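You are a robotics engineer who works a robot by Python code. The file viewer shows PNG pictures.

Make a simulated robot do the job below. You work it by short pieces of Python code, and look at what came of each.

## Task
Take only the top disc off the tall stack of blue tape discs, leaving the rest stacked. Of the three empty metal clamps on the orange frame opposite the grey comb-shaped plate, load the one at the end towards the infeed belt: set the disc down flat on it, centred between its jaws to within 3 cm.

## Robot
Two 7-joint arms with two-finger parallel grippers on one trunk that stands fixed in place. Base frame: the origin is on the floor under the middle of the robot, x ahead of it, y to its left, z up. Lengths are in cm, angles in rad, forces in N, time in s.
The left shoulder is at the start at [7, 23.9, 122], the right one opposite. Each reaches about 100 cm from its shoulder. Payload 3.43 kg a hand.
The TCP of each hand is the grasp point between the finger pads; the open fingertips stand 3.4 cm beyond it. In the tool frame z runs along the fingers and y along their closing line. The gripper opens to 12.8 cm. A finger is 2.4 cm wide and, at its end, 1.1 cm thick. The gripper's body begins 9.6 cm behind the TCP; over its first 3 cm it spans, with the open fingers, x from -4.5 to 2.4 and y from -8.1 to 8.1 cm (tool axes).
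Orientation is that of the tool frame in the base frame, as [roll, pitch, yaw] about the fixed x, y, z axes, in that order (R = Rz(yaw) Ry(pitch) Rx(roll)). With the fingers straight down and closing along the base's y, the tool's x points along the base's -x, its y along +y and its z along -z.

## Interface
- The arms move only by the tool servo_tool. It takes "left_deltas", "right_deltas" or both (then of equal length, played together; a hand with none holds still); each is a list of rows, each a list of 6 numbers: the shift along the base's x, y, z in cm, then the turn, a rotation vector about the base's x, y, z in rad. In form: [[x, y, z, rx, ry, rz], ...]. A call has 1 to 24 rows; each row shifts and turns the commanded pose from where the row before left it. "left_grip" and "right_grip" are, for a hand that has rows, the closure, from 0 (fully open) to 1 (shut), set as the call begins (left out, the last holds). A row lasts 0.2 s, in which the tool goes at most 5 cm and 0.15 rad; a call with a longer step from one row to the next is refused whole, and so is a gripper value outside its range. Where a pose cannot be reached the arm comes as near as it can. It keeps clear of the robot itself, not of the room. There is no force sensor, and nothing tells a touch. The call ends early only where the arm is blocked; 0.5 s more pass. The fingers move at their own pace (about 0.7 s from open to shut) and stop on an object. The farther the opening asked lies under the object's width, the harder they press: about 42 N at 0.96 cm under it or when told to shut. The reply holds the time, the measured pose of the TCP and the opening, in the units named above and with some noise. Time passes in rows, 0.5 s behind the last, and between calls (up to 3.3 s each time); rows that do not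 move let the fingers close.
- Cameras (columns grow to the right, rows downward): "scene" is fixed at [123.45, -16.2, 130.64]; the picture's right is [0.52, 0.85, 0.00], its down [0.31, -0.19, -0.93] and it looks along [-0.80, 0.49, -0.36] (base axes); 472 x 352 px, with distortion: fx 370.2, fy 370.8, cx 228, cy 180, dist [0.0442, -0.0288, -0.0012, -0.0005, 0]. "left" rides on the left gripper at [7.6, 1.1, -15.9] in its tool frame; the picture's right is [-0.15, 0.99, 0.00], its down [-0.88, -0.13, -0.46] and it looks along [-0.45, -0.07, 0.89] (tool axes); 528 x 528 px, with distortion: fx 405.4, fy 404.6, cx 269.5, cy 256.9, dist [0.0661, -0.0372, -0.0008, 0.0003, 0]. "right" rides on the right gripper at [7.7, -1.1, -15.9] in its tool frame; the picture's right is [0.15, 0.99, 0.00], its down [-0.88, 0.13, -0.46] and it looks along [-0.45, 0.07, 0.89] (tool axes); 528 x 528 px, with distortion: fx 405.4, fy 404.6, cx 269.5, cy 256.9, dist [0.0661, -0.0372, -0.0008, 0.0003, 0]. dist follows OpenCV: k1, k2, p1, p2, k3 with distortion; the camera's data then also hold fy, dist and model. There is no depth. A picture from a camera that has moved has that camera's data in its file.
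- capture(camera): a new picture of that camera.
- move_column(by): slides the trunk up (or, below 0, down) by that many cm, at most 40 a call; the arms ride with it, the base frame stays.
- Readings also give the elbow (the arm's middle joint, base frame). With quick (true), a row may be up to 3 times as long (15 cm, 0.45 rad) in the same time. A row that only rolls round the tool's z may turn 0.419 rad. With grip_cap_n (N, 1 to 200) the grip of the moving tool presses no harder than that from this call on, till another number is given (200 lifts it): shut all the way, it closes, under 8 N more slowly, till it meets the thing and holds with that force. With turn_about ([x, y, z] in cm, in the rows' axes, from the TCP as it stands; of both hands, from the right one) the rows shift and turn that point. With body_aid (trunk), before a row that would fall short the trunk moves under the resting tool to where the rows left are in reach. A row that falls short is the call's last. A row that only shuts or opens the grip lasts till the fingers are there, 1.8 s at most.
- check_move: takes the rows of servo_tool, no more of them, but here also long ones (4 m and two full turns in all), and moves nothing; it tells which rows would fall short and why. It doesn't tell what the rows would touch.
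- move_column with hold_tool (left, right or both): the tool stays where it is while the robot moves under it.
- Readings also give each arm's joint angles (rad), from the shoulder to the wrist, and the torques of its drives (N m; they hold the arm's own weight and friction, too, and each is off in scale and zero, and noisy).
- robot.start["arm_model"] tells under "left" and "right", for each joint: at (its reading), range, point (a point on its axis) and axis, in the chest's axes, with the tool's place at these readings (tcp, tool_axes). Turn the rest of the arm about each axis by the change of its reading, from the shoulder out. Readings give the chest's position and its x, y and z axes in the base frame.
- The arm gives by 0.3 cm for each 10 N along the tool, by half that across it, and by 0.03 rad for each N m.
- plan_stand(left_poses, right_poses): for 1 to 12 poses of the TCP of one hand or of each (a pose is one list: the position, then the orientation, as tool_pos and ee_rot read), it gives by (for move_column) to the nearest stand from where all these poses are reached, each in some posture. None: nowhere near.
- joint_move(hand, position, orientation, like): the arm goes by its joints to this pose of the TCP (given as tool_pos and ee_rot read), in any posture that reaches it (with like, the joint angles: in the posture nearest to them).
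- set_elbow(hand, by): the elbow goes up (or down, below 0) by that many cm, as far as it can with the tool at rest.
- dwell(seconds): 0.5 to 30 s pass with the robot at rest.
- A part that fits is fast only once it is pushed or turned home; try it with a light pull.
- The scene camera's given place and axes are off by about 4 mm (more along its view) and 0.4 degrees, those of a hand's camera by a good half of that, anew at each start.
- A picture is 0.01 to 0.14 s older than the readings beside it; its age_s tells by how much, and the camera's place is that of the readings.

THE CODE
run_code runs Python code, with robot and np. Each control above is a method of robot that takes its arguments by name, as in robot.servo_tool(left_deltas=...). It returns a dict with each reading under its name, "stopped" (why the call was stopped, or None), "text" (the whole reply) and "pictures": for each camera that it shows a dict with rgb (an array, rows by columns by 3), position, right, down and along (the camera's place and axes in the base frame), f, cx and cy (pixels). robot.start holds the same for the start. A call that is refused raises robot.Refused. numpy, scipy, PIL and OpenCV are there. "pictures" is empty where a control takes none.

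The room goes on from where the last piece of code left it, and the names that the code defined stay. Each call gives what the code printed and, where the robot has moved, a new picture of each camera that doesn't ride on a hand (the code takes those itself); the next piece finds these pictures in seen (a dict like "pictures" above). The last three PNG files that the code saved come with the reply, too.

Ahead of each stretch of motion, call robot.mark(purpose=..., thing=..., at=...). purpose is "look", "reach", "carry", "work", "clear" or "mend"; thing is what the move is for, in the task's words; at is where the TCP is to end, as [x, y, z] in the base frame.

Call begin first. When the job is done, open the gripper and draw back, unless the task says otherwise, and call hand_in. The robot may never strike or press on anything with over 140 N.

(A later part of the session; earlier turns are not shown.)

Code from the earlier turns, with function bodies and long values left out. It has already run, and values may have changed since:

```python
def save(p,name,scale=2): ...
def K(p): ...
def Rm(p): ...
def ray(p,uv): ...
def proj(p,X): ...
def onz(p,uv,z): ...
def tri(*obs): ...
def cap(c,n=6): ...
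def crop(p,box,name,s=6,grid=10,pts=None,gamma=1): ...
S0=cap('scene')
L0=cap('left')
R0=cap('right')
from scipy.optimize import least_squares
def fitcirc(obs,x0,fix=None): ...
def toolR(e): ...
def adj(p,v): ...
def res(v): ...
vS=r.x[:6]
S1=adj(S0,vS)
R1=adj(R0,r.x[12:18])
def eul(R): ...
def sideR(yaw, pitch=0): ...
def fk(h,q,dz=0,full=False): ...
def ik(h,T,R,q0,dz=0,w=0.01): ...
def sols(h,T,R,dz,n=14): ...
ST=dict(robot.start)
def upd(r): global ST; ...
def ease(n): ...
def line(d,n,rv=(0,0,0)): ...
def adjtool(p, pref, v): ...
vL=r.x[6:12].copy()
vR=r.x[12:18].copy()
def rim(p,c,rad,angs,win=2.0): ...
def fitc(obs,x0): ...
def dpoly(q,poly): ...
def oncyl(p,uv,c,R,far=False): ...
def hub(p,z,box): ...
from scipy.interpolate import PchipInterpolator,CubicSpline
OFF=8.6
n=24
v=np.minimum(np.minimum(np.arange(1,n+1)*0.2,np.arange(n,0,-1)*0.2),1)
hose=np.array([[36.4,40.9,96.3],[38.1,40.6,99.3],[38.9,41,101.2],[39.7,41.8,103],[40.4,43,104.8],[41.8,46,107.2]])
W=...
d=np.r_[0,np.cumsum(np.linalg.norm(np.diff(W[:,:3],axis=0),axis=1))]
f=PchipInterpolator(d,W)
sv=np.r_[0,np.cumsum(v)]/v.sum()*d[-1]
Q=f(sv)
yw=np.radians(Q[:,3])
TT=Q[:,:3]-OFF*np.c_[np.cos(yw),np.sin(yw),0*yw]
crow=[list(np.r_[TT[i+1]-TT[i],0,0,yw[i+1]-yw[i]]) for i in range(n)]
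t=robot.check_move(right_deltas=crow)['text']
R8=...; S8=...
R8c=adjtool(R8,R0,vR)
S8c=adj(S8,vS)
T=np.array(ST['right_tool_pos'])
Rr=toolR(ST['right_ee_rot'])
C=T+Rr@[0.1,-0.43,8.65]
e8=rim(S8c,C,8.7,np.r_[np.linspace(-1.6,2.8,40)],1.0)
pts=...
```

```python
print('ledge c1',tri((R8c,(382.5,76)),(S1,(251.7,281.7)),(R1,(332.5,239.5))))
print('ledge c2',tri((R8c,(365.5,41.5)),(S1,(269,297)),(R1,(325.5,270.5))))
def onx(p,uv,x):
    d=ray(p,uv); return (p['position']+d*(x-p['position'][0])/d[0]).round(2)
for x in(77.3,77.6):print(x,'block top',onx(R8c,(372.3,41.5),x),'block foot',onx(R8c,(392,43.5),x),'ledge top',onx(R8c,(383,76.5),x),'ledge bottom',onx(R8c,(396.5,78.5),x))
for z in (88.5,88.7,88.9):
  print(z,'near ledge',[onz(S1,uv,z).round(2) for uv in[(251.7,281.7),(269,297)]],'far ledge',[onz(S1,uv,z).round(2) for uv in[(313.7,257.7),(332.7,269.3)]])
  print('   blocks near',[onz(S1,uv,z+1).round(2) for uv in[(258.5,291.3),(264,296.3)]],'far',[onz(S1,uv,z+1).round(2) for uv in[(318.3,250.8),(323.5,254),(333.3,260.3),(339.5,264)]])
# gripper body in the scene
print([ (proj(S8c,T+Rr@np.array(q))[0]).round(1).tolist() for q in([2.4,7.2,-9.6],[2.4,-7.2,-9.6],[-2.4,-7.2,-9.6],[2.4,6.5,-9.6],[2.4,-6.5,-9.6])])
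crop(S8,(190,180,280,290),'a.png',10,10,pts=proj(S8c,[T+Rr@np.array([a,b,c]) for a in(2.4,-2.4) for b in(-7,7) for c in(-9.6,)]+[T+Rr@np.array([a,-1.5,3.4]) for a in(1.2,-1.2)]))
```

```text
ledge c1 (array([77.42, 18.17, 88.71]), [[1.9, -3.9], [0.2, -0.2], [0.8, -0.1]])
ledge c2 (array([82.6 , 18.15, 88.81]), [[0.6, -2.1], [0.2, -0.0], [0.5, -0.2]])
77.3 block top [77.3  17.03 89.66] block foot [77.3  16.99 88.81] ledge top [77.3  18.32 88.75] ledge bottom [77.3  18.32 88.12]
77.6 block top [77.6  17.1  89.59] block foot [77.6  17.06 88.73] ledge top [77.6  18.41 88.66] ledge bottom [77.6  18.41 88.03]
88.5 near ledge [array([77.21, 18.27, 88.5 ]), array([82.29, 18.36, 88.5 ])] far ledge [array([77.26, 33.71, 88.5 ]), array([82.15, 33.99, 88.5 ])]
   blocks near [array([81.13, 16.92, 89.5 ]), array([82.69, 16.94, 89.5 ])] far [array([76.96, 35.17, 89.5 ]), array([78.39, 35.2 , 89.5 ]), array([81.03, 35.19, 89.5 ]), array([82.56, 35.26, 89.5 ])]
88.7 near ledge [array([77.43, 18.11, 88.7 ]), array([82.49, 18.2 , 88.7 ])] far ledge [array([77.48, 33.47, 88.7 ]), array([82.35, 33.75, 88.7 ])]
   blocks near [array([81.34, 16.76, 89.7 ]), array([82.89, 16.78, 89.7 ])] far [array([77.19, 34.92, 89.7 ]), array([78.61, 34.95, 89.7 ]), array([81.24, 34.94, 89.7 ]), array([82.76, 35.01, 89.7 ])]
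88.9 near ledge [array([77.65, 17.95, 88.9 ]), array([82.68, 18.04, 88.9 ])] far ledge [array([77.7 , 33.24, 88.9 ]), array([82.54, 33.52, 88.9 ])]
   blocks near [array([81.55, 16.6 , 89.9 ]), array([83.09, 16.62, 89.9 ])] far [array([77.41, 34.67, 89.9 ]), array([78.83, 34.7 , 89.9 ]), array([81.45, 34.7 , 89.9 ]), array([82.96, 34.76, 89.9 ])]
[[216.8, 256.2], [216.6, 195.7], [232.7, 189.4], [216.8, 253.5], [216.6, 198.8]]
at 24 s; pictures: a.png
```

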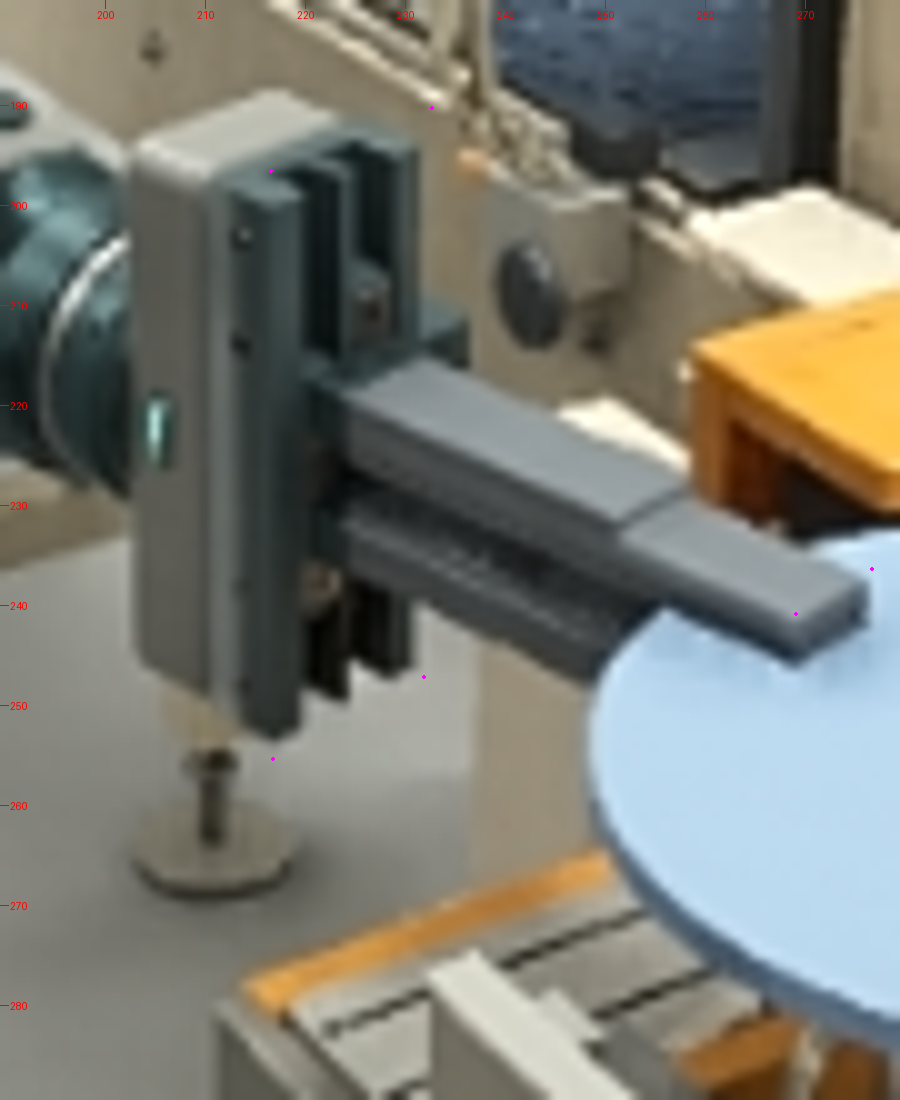

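```python
t=np.linspace(0,2*np.pi,150)
def ring(C,Rr,R,dy): return np.array([C+Rr@np.array([R*np.cos(a),dy,R*np.sin(a)]) for a in t])
Cm=T+Rr@[0.1,0,8.65]
top=proj(R8c,ring(Cm,Rr,8.7,-.43));bot=proj(R8c,ring(Cm,Rr,8.7,.43))
print(top[top[:,1].argmin()],bot[bot[:,1].argmin()],ring(Cm,Rr,8.7,-.43)[top[:,1].argmin()])
crop(R8,(255,5,335,125),'a.png',10,10,pts=np.r_[top,bot])
crop(S8,(240,225,355,295),'b.png',11,10,pts=proj(S8c,np.r_[ring(Cm,Rr,8.7,-.43),ring(Cm,Rr,8.7,.43)])[::2])
```

```text
[283.75750732  10.48586324] [300.50403557  13.23388884] [81.88103354 17.3099086  93.45155126]
at 24 s; pictures: a.png, b.png
```

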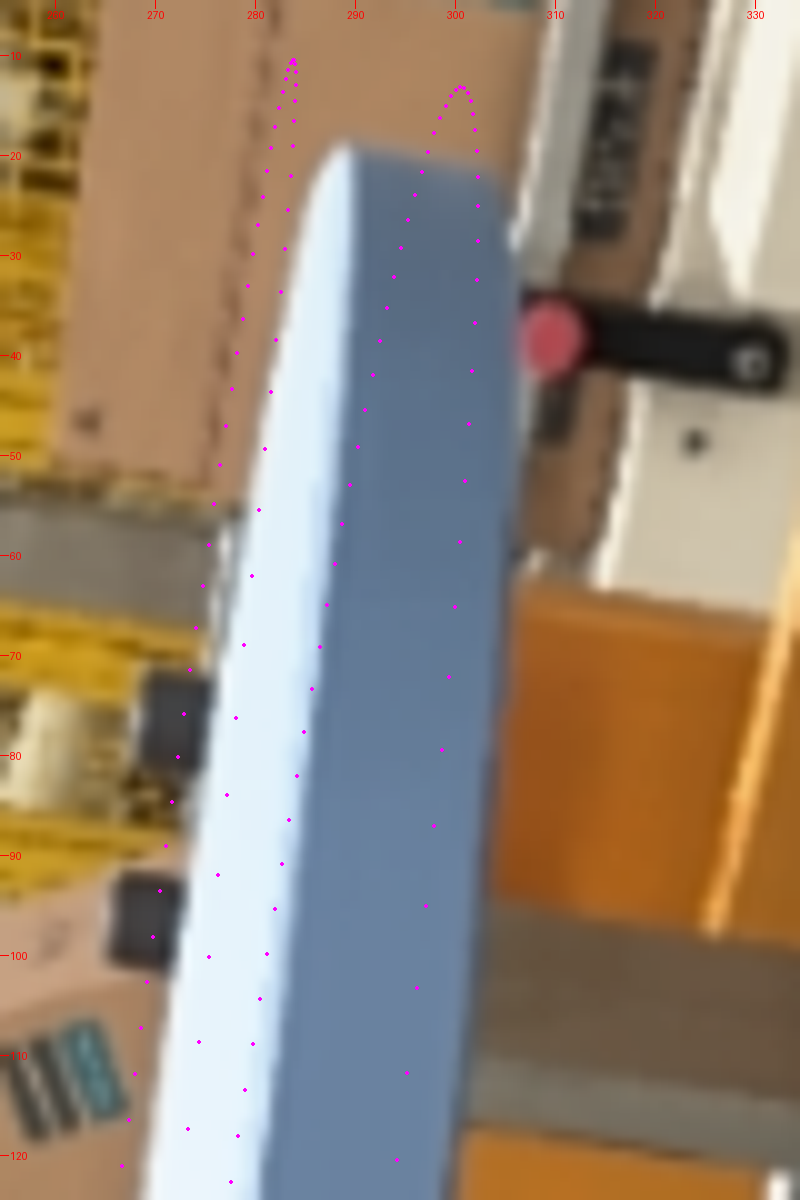

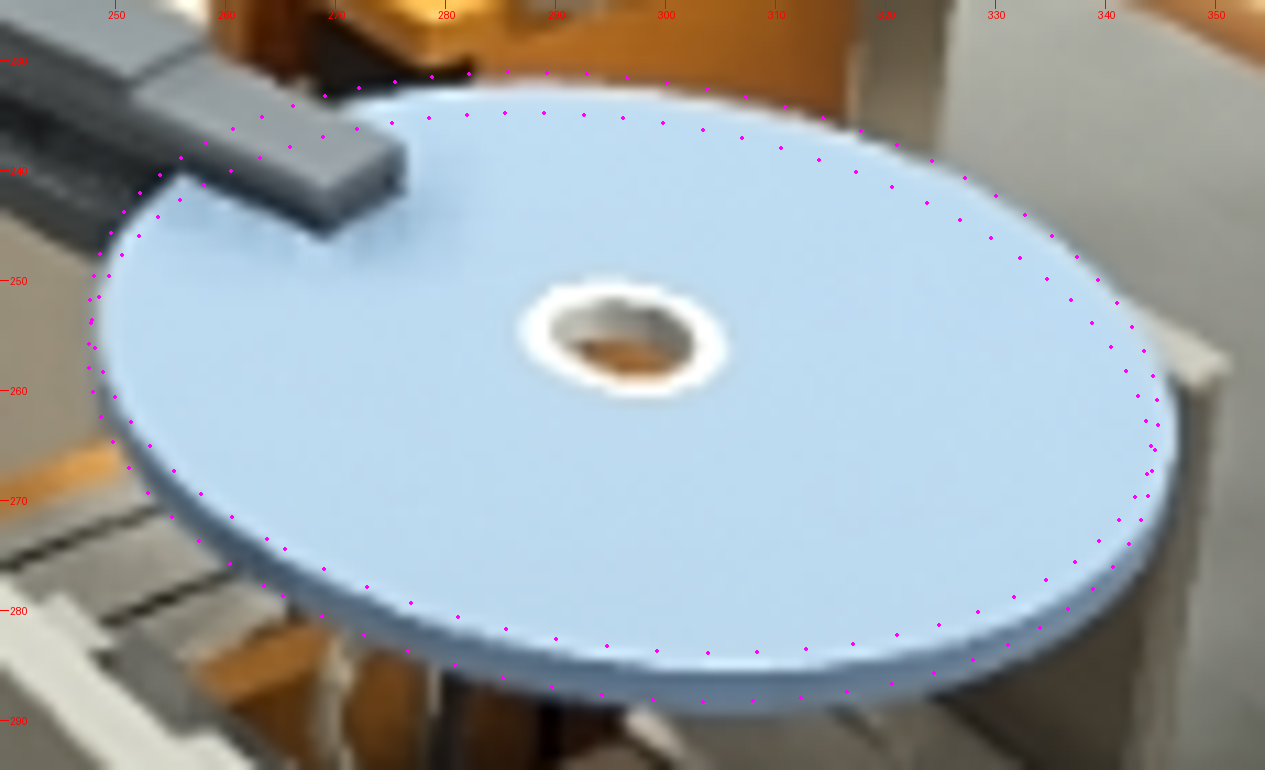

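```python
robot.mark(purpose='carry',thing='top blue disc onto the end clamp',at=[71.5,23.6,89.45])
rows=[[-0.08,-0.06,-0.5,0,0,0],[-0.09,-0.07,-0.9,0,0,0],[-0.03,-0.02,-0.8,0,0,0],[0,0,-0.6,0,0,0],[0,0,-0.4,0,0,0],[0,0,-0.25,0,0,0],[0,0,-0.1,0,0,0]]
upd(robot.servo_tool(right_deltas=rows));print(ST['right_joint torques'])
R9=cap('right');S9=cap('scene')
save(R9,'a.png');crop(S9,(190,220,365,330),'b.png',8,10);crop(R9,(250,0,360,120),'c.png',9,10)
```

```text
{'stopped': None, 'time': 26.1, 'left_tool_pos': [26.4, 63.81, 119.25], 'left_ee_rot': [3.139, -0.002, -3.14], 'left_opening': 0.03, 'left_elbow': [-3.9, 55.62, 129.25], 'right_tool_pos': [71.4, 23.48, 89.61], 'right_ee_rot': [-1.572, -0.001, -1.319], 'right_opening': 0.84, 'right_joint angles': [1.48, -0.126, -1.803, 1.539, -0.115, -1.438, 0.225], 'right_elbow': [48.99, -15.61, 97.67], 'chest position': [0.37, 0.3, 102.08]}
[27.1, -1.88, 9.13, -1.92, -1.99, -0.4, 0.09]
at 26 s; pictures: scene, a.png, b.png, c.png
```

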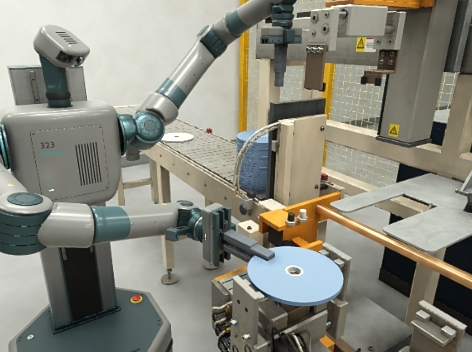

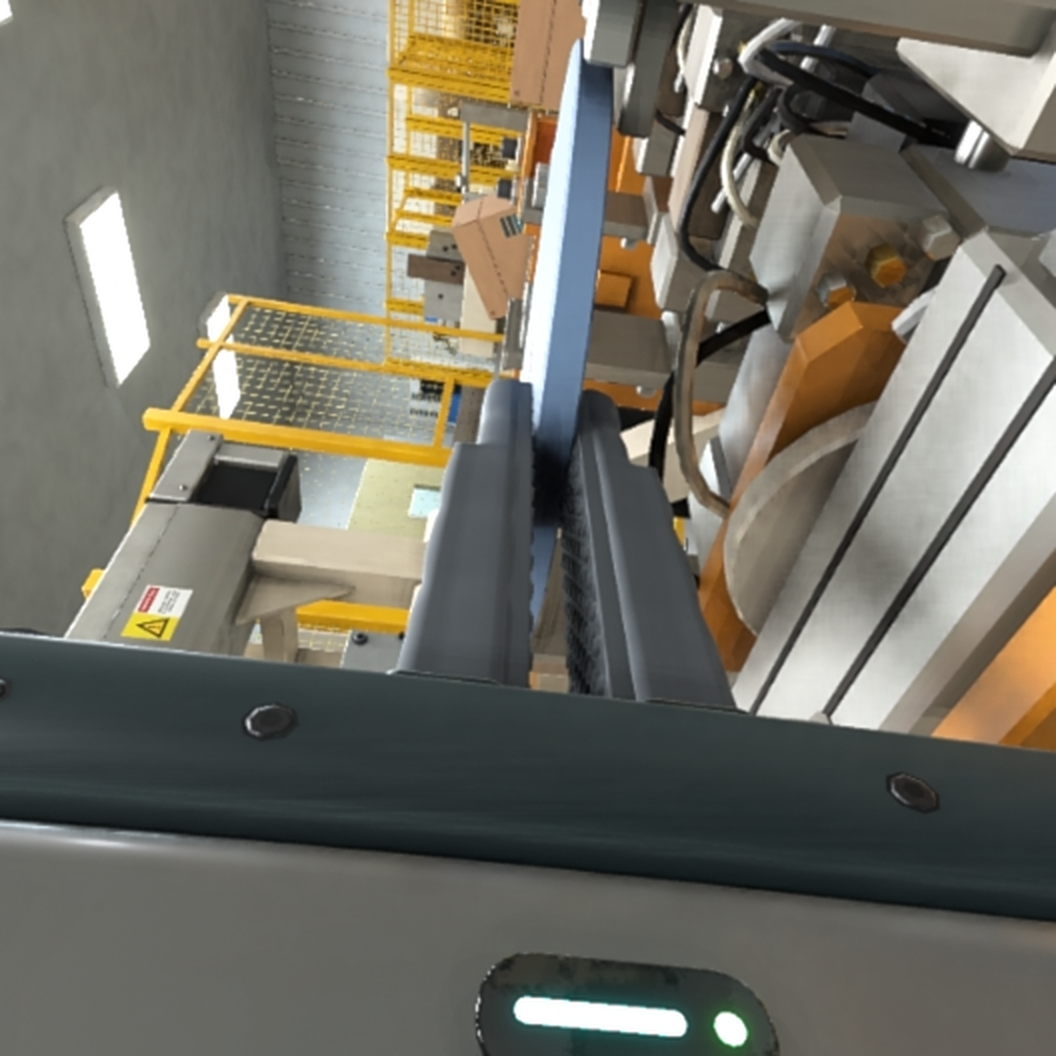

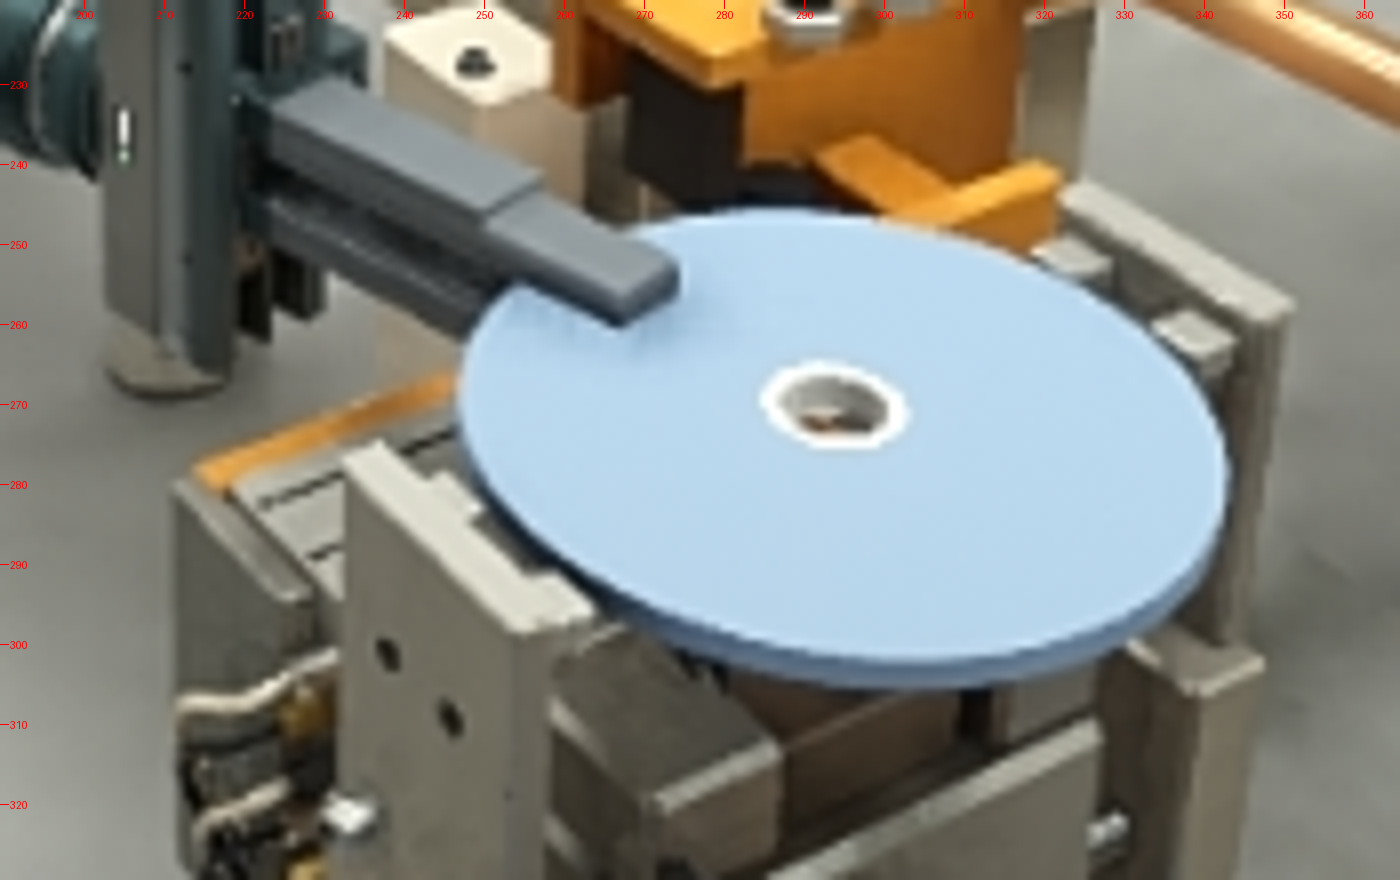

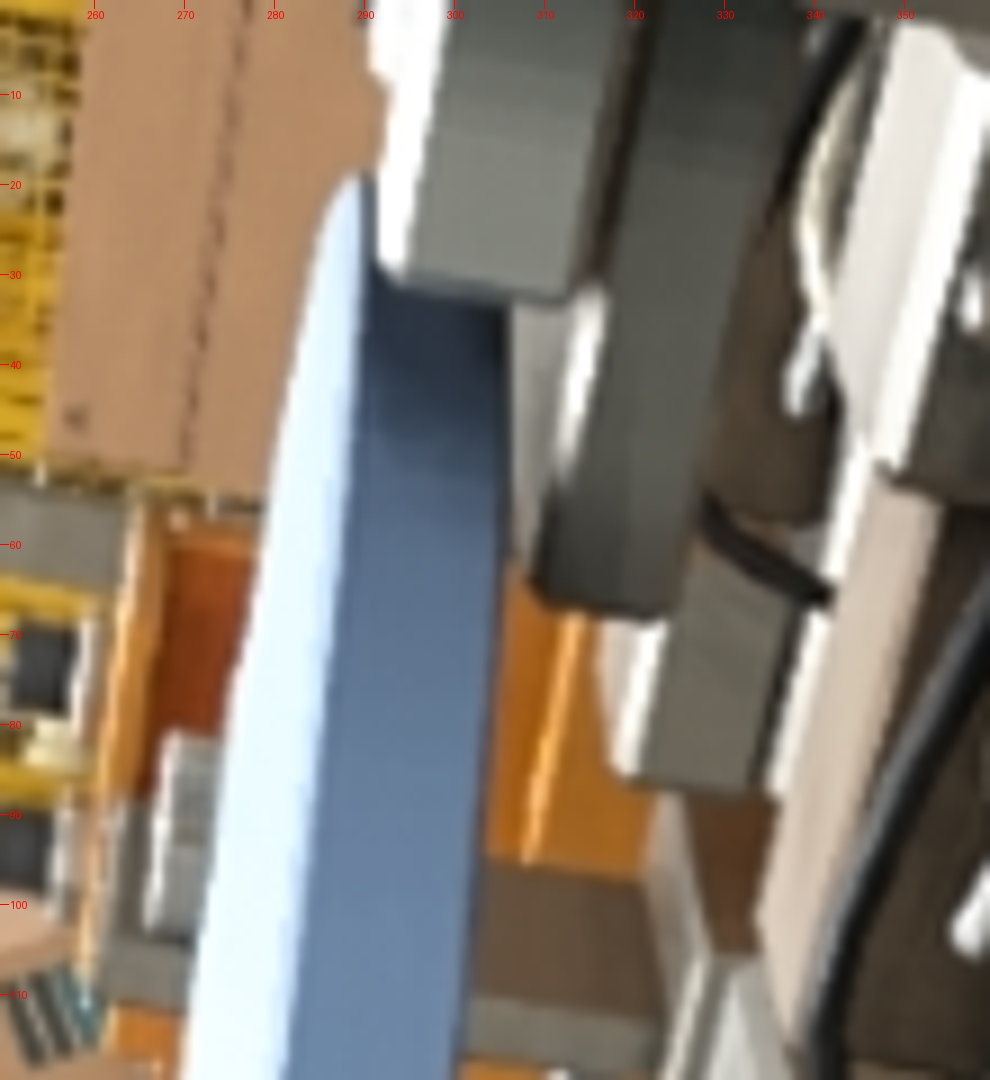

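```python
upd(robot.servo_tool(right_deltas=[[0,0,-0.1,0,0,0],[0,0,-0.07,0,0,0]]));print(ST['right_joint torques'])
R10=cap('right',3);crop(R10,(250,0,360,120),'c.png',9,10)
robot.mark(purpose='clear',thing='blue disc on the end clamp',at=ST['right_tool_pos'])
upd(robot.servo_tool(right_deltas=[[0]*6],right_grip=0.8))
R11=cap('right');S11=cap('scene')
save(R11,'a.png');crop(S11,(190,220,365,330),'b.png',8,10)
```

```text
{'stopped': None, 'time': 26.8, 'left_tool_pos': [26.38, 63.81, 119.26], 'left_ee_rot': [3.139, 0.0, -3.14], 'left_opening': 0.03, 'left_elbow': [-3.9, 55.62, 129.25], 'right_tool_pos': [71.42, 23.68, 89.61], 'right_ee_rot': [-1.566, 0.002, -1.32], 'right_opening': 0.84, 'right_joint angles': [1.477, -0.124, -1.805, 1.539, -0.127, -1.438, 0.232], 'right_elbow': [49.12, -15.66, 97.16], 'chest position': [0.35, 0.3, 102.08]}
[25.32, -0.89, 7.94, -1.88, -1.2, -0.22, -0.01]
{'stopped': None, 'time': 27.3, 'left_tool_pos': [26.4, 63.8, 119.25], 'left_ee_rot': [3.139, -0.002, -3.14], 'left_opening': 0.03, 'left_elbow': [-3.9, 55.62, 129.25], 'right_tool_pos': [71.49, 23.59, 89.56], 'right_ee_rot': [-1.573, -0.004, -1.32], 'right_opening': 2.53, 'right_joint angles': [1.478, -0.124, -1.805, 1.539, -0.117, -1.436, 0.225], 'right_elbow': [48.94, -15.43, 97.58], 'chest position': [0.34, 0.29, 102.08]}
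at 27 s; pictures: scene, c.png, a.png, b.png
```

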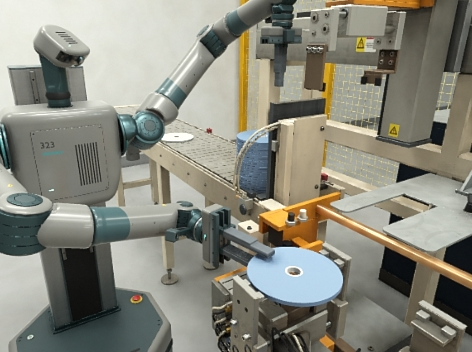

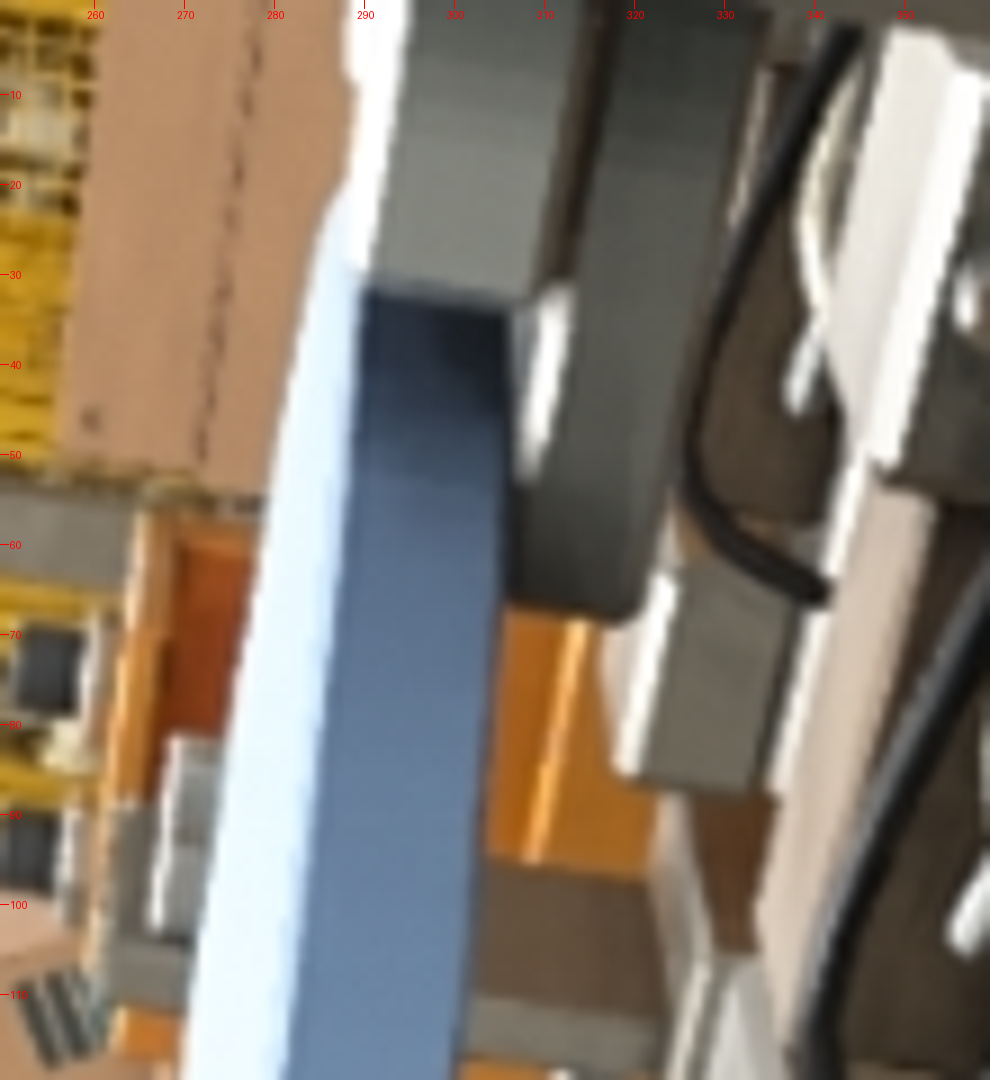

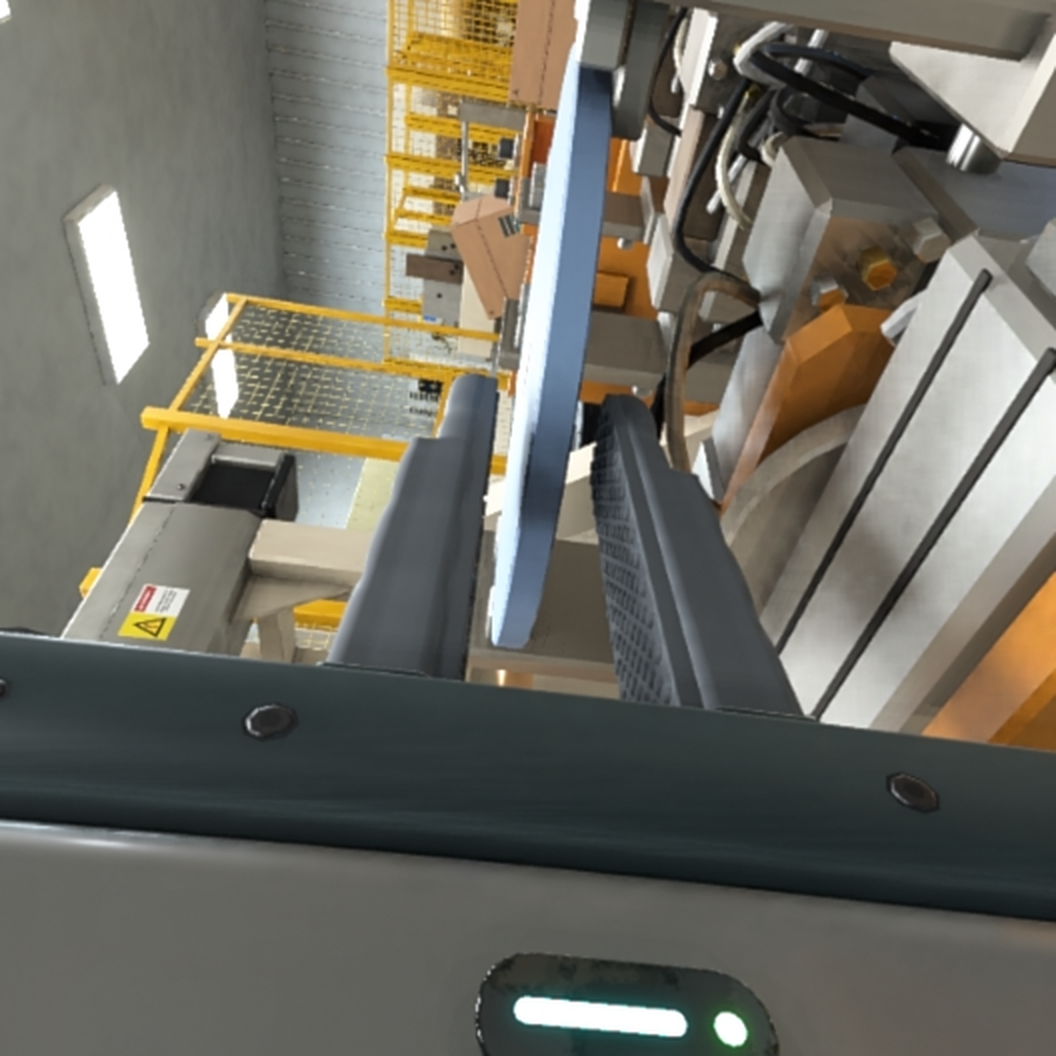

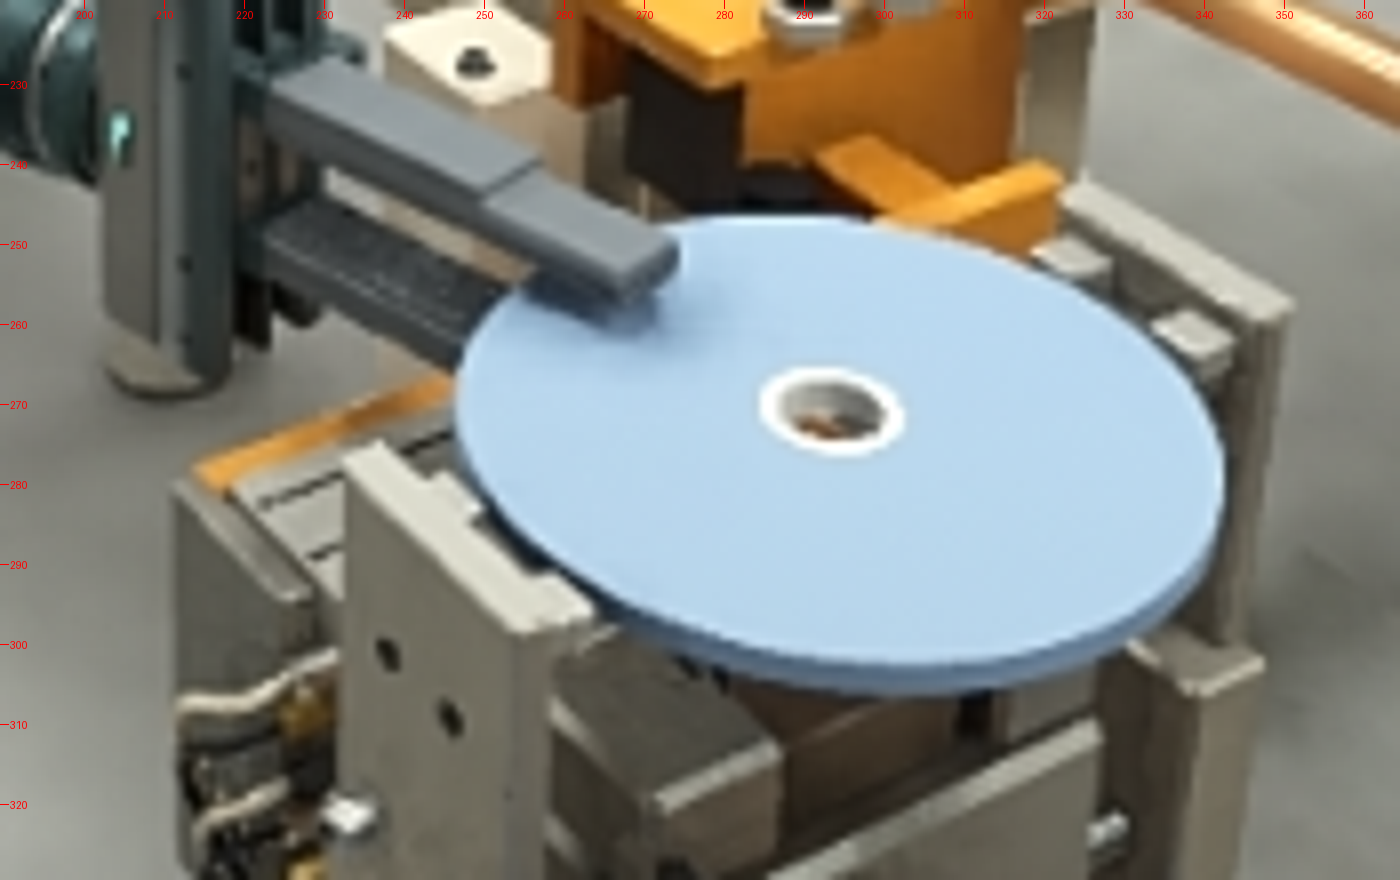

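```python
a=np.array([np.cos(.25),np.sin(.25),0]);up=np.array([0,0,1.])
r1=[list(np.r_[-b*a+u*up,0,0,0]) for b,u in[(0.8,0),(1.7,0),(2.4,0),(2.6,0.6),(2.4,1.8),(2,2.4),(1.6,2.2)]]
r2=[list(np.r_[-b*a+u*up,0,0,0]) for b,u in[(1.5,1.8),(1.4,1.6),(1.0,1.1),(0.5,0.5)]]
t=robot.check_move(right_deltas=r1+r2)['text'];print(t)
end=np.array(ST['right_tool_pos'])+np.sum(r1+r2,0)[:3]
if t=='every row is in reach':
    robot.mark(purpose='clear',thing='blue disc on the end clamp',at=end.tolist())
    upd(robot.servo_tool(right_deltas=r1))
    upd(robot.servo_tool(right_deltas=r2,left_deltas=[[0]*6]*4,right_grip=0.0,left_grip=0.0))
R12=cap('right');S12=cap('scene');L12=cap('left')
S12c=adj(S12,vS);print('disc on clamp',hub(S12c,89.62,(280,260,308,282)))
print('stack',hub(adjtool(L12,L0,vL),99.95,(175,130,232,190)))
save(R12,'a.png');save(S12,'b.png',3);save(L12,'c.png')
```

```text
every row is in reach
{'stopped': None, 'time': 29.3, 'left_tool_pos': [26.4, 63.81, 119.25], 'left_ee_rot': [3.139, -0.002, -3.14], 'left_opening': 0.03, 'left_elbow': [-3.9, 55.62, 129.25], 'right_tool_pos': [58.29, 20.16, 96.47], 'right_ee_rot': [-1.575, -0.004, -1.318], 'right_opening': 2.53, 'right_joint angles': [1.559, -0.101, -1.712, 1.995, -0.033, -1.847, 0.126], 'right_elbow': [49.52, -16.41, 101.18], 'chest position': [0.31, 0.31, 102.06]}
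{'stopped': None, 'time': 30.4, 'left_tool_pos': [26.39, 63.82, 119.23], 'left_ee_rot': [-3.141, -0.002, -3.141], 'left_opening': 12.81, 'left_elbow': [-3.98, 55.64, 129.26], 'right_tool_pos': [54.09, 19.1, 101.53], 'right_ee_rot': [-1.573, 0.001, -1.325], 'right_opening': 12.78, 'right_joint angles': [1.616, -0.126, -1.623, 2.112, 0.04, -1.988, 0.082], 'right_elbow': [48.99, -15.42, 103.96], 'chest position': [0.24, 0.35, 102.35]}
disc on clamp [79.79 25.96  1.61]
stack [26.17 58.4   1.6 ]
at 30 s; pictures: scene, a.png, b.png, c.png
```

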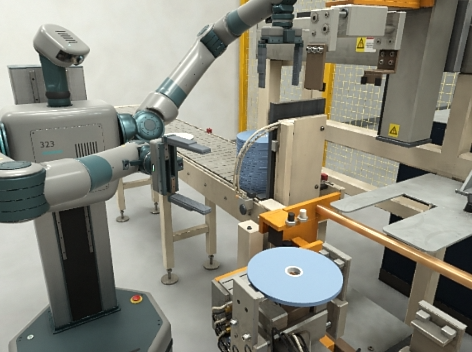

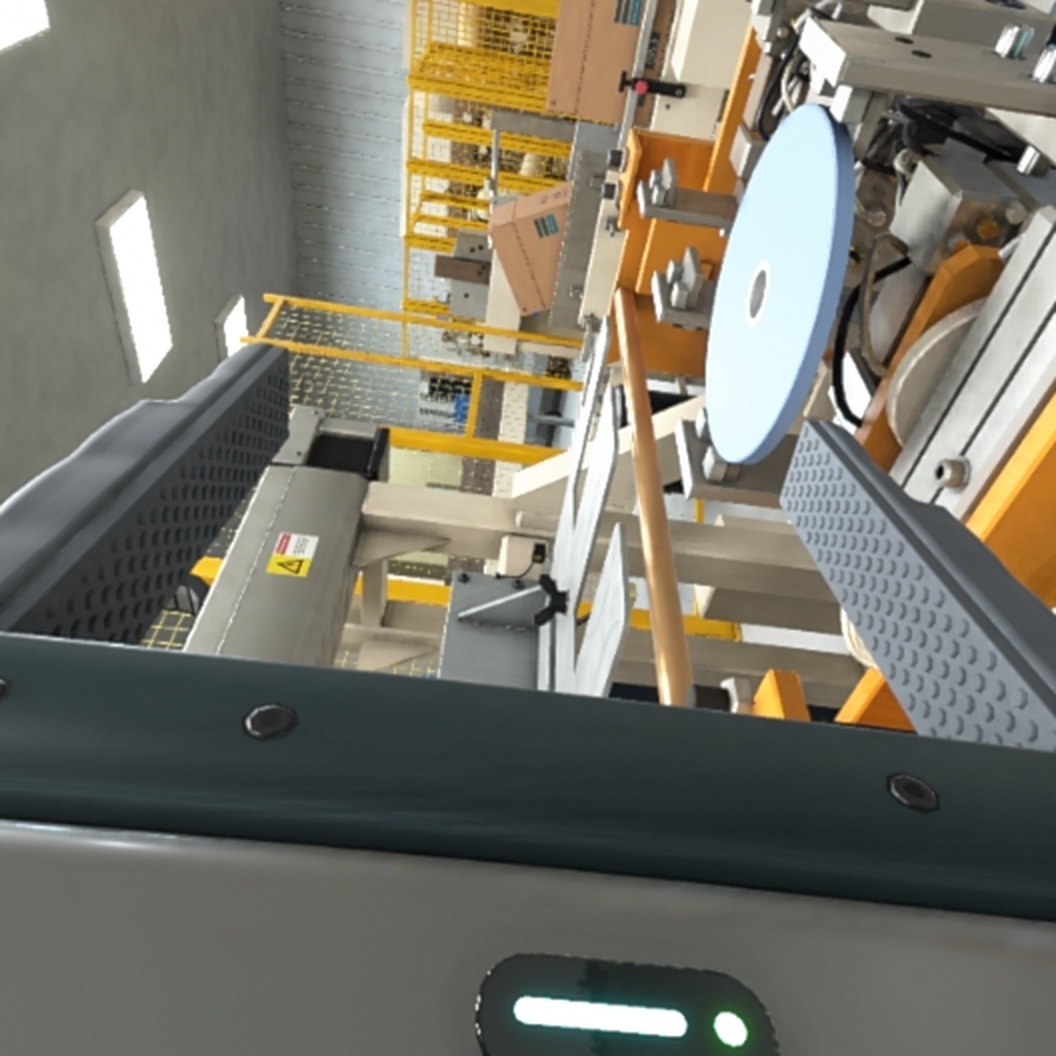

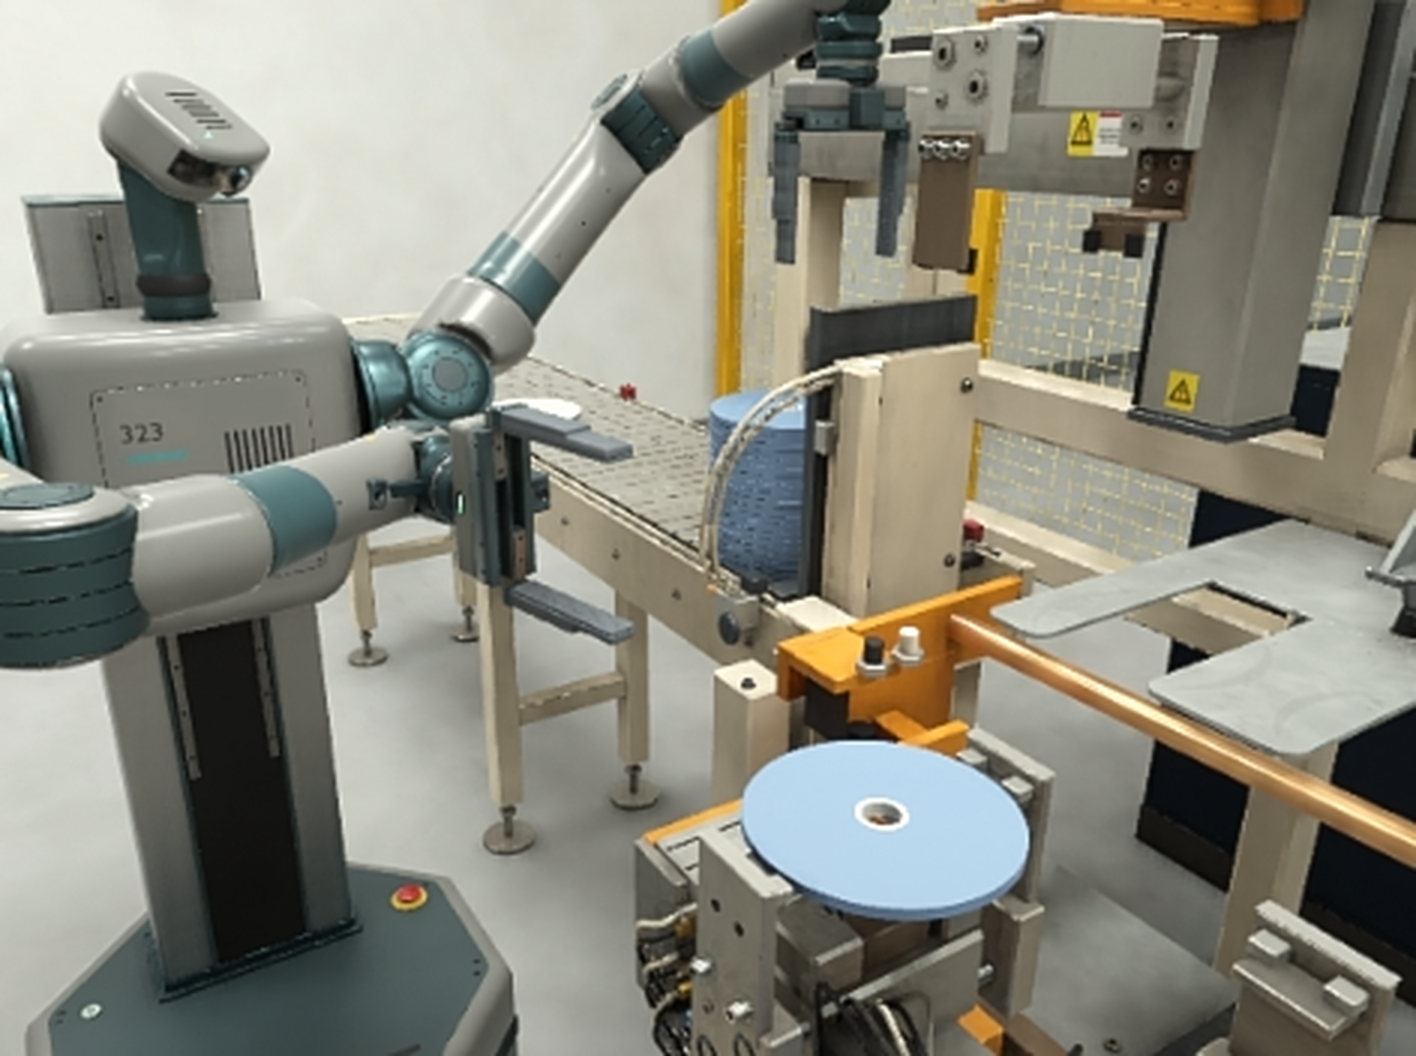

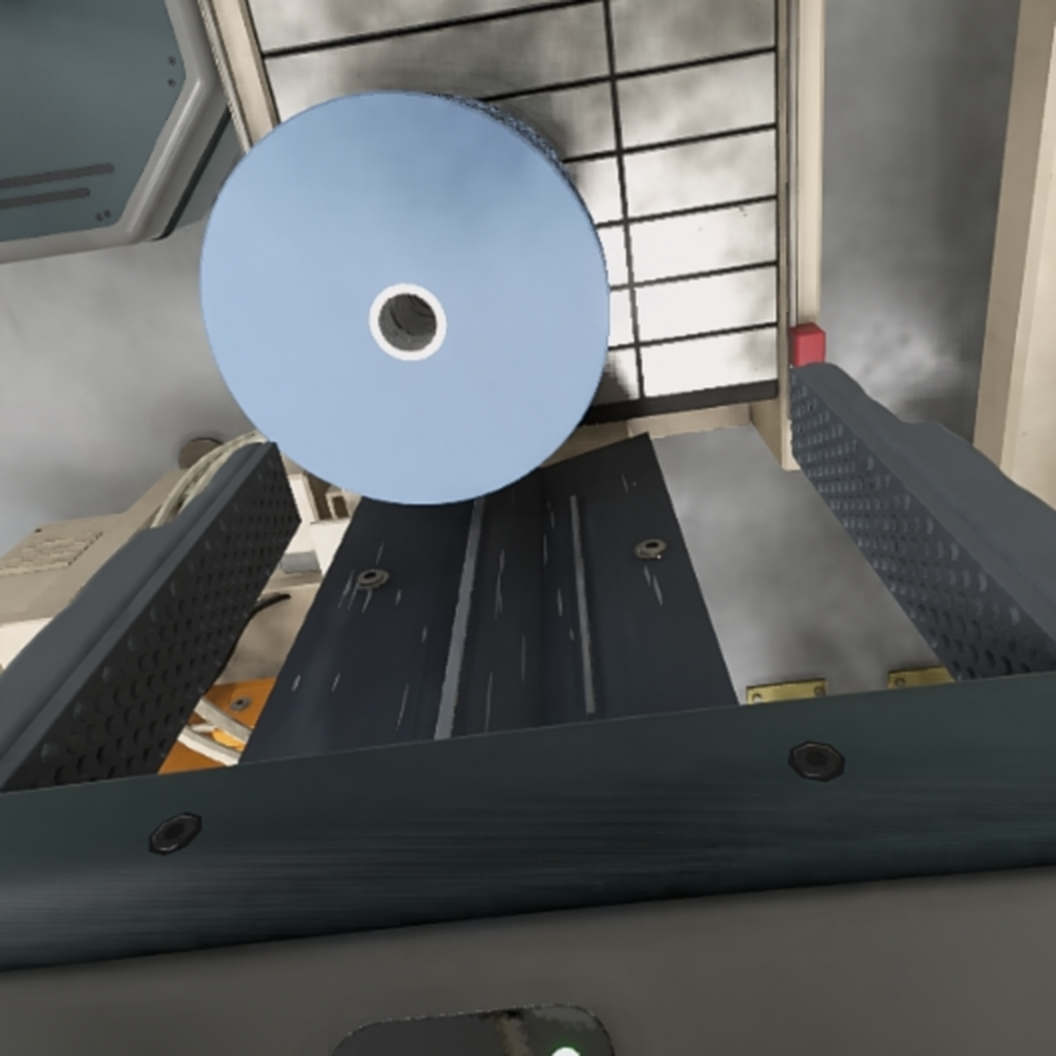

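Request:
hand_in()

```text
Handed in.
```

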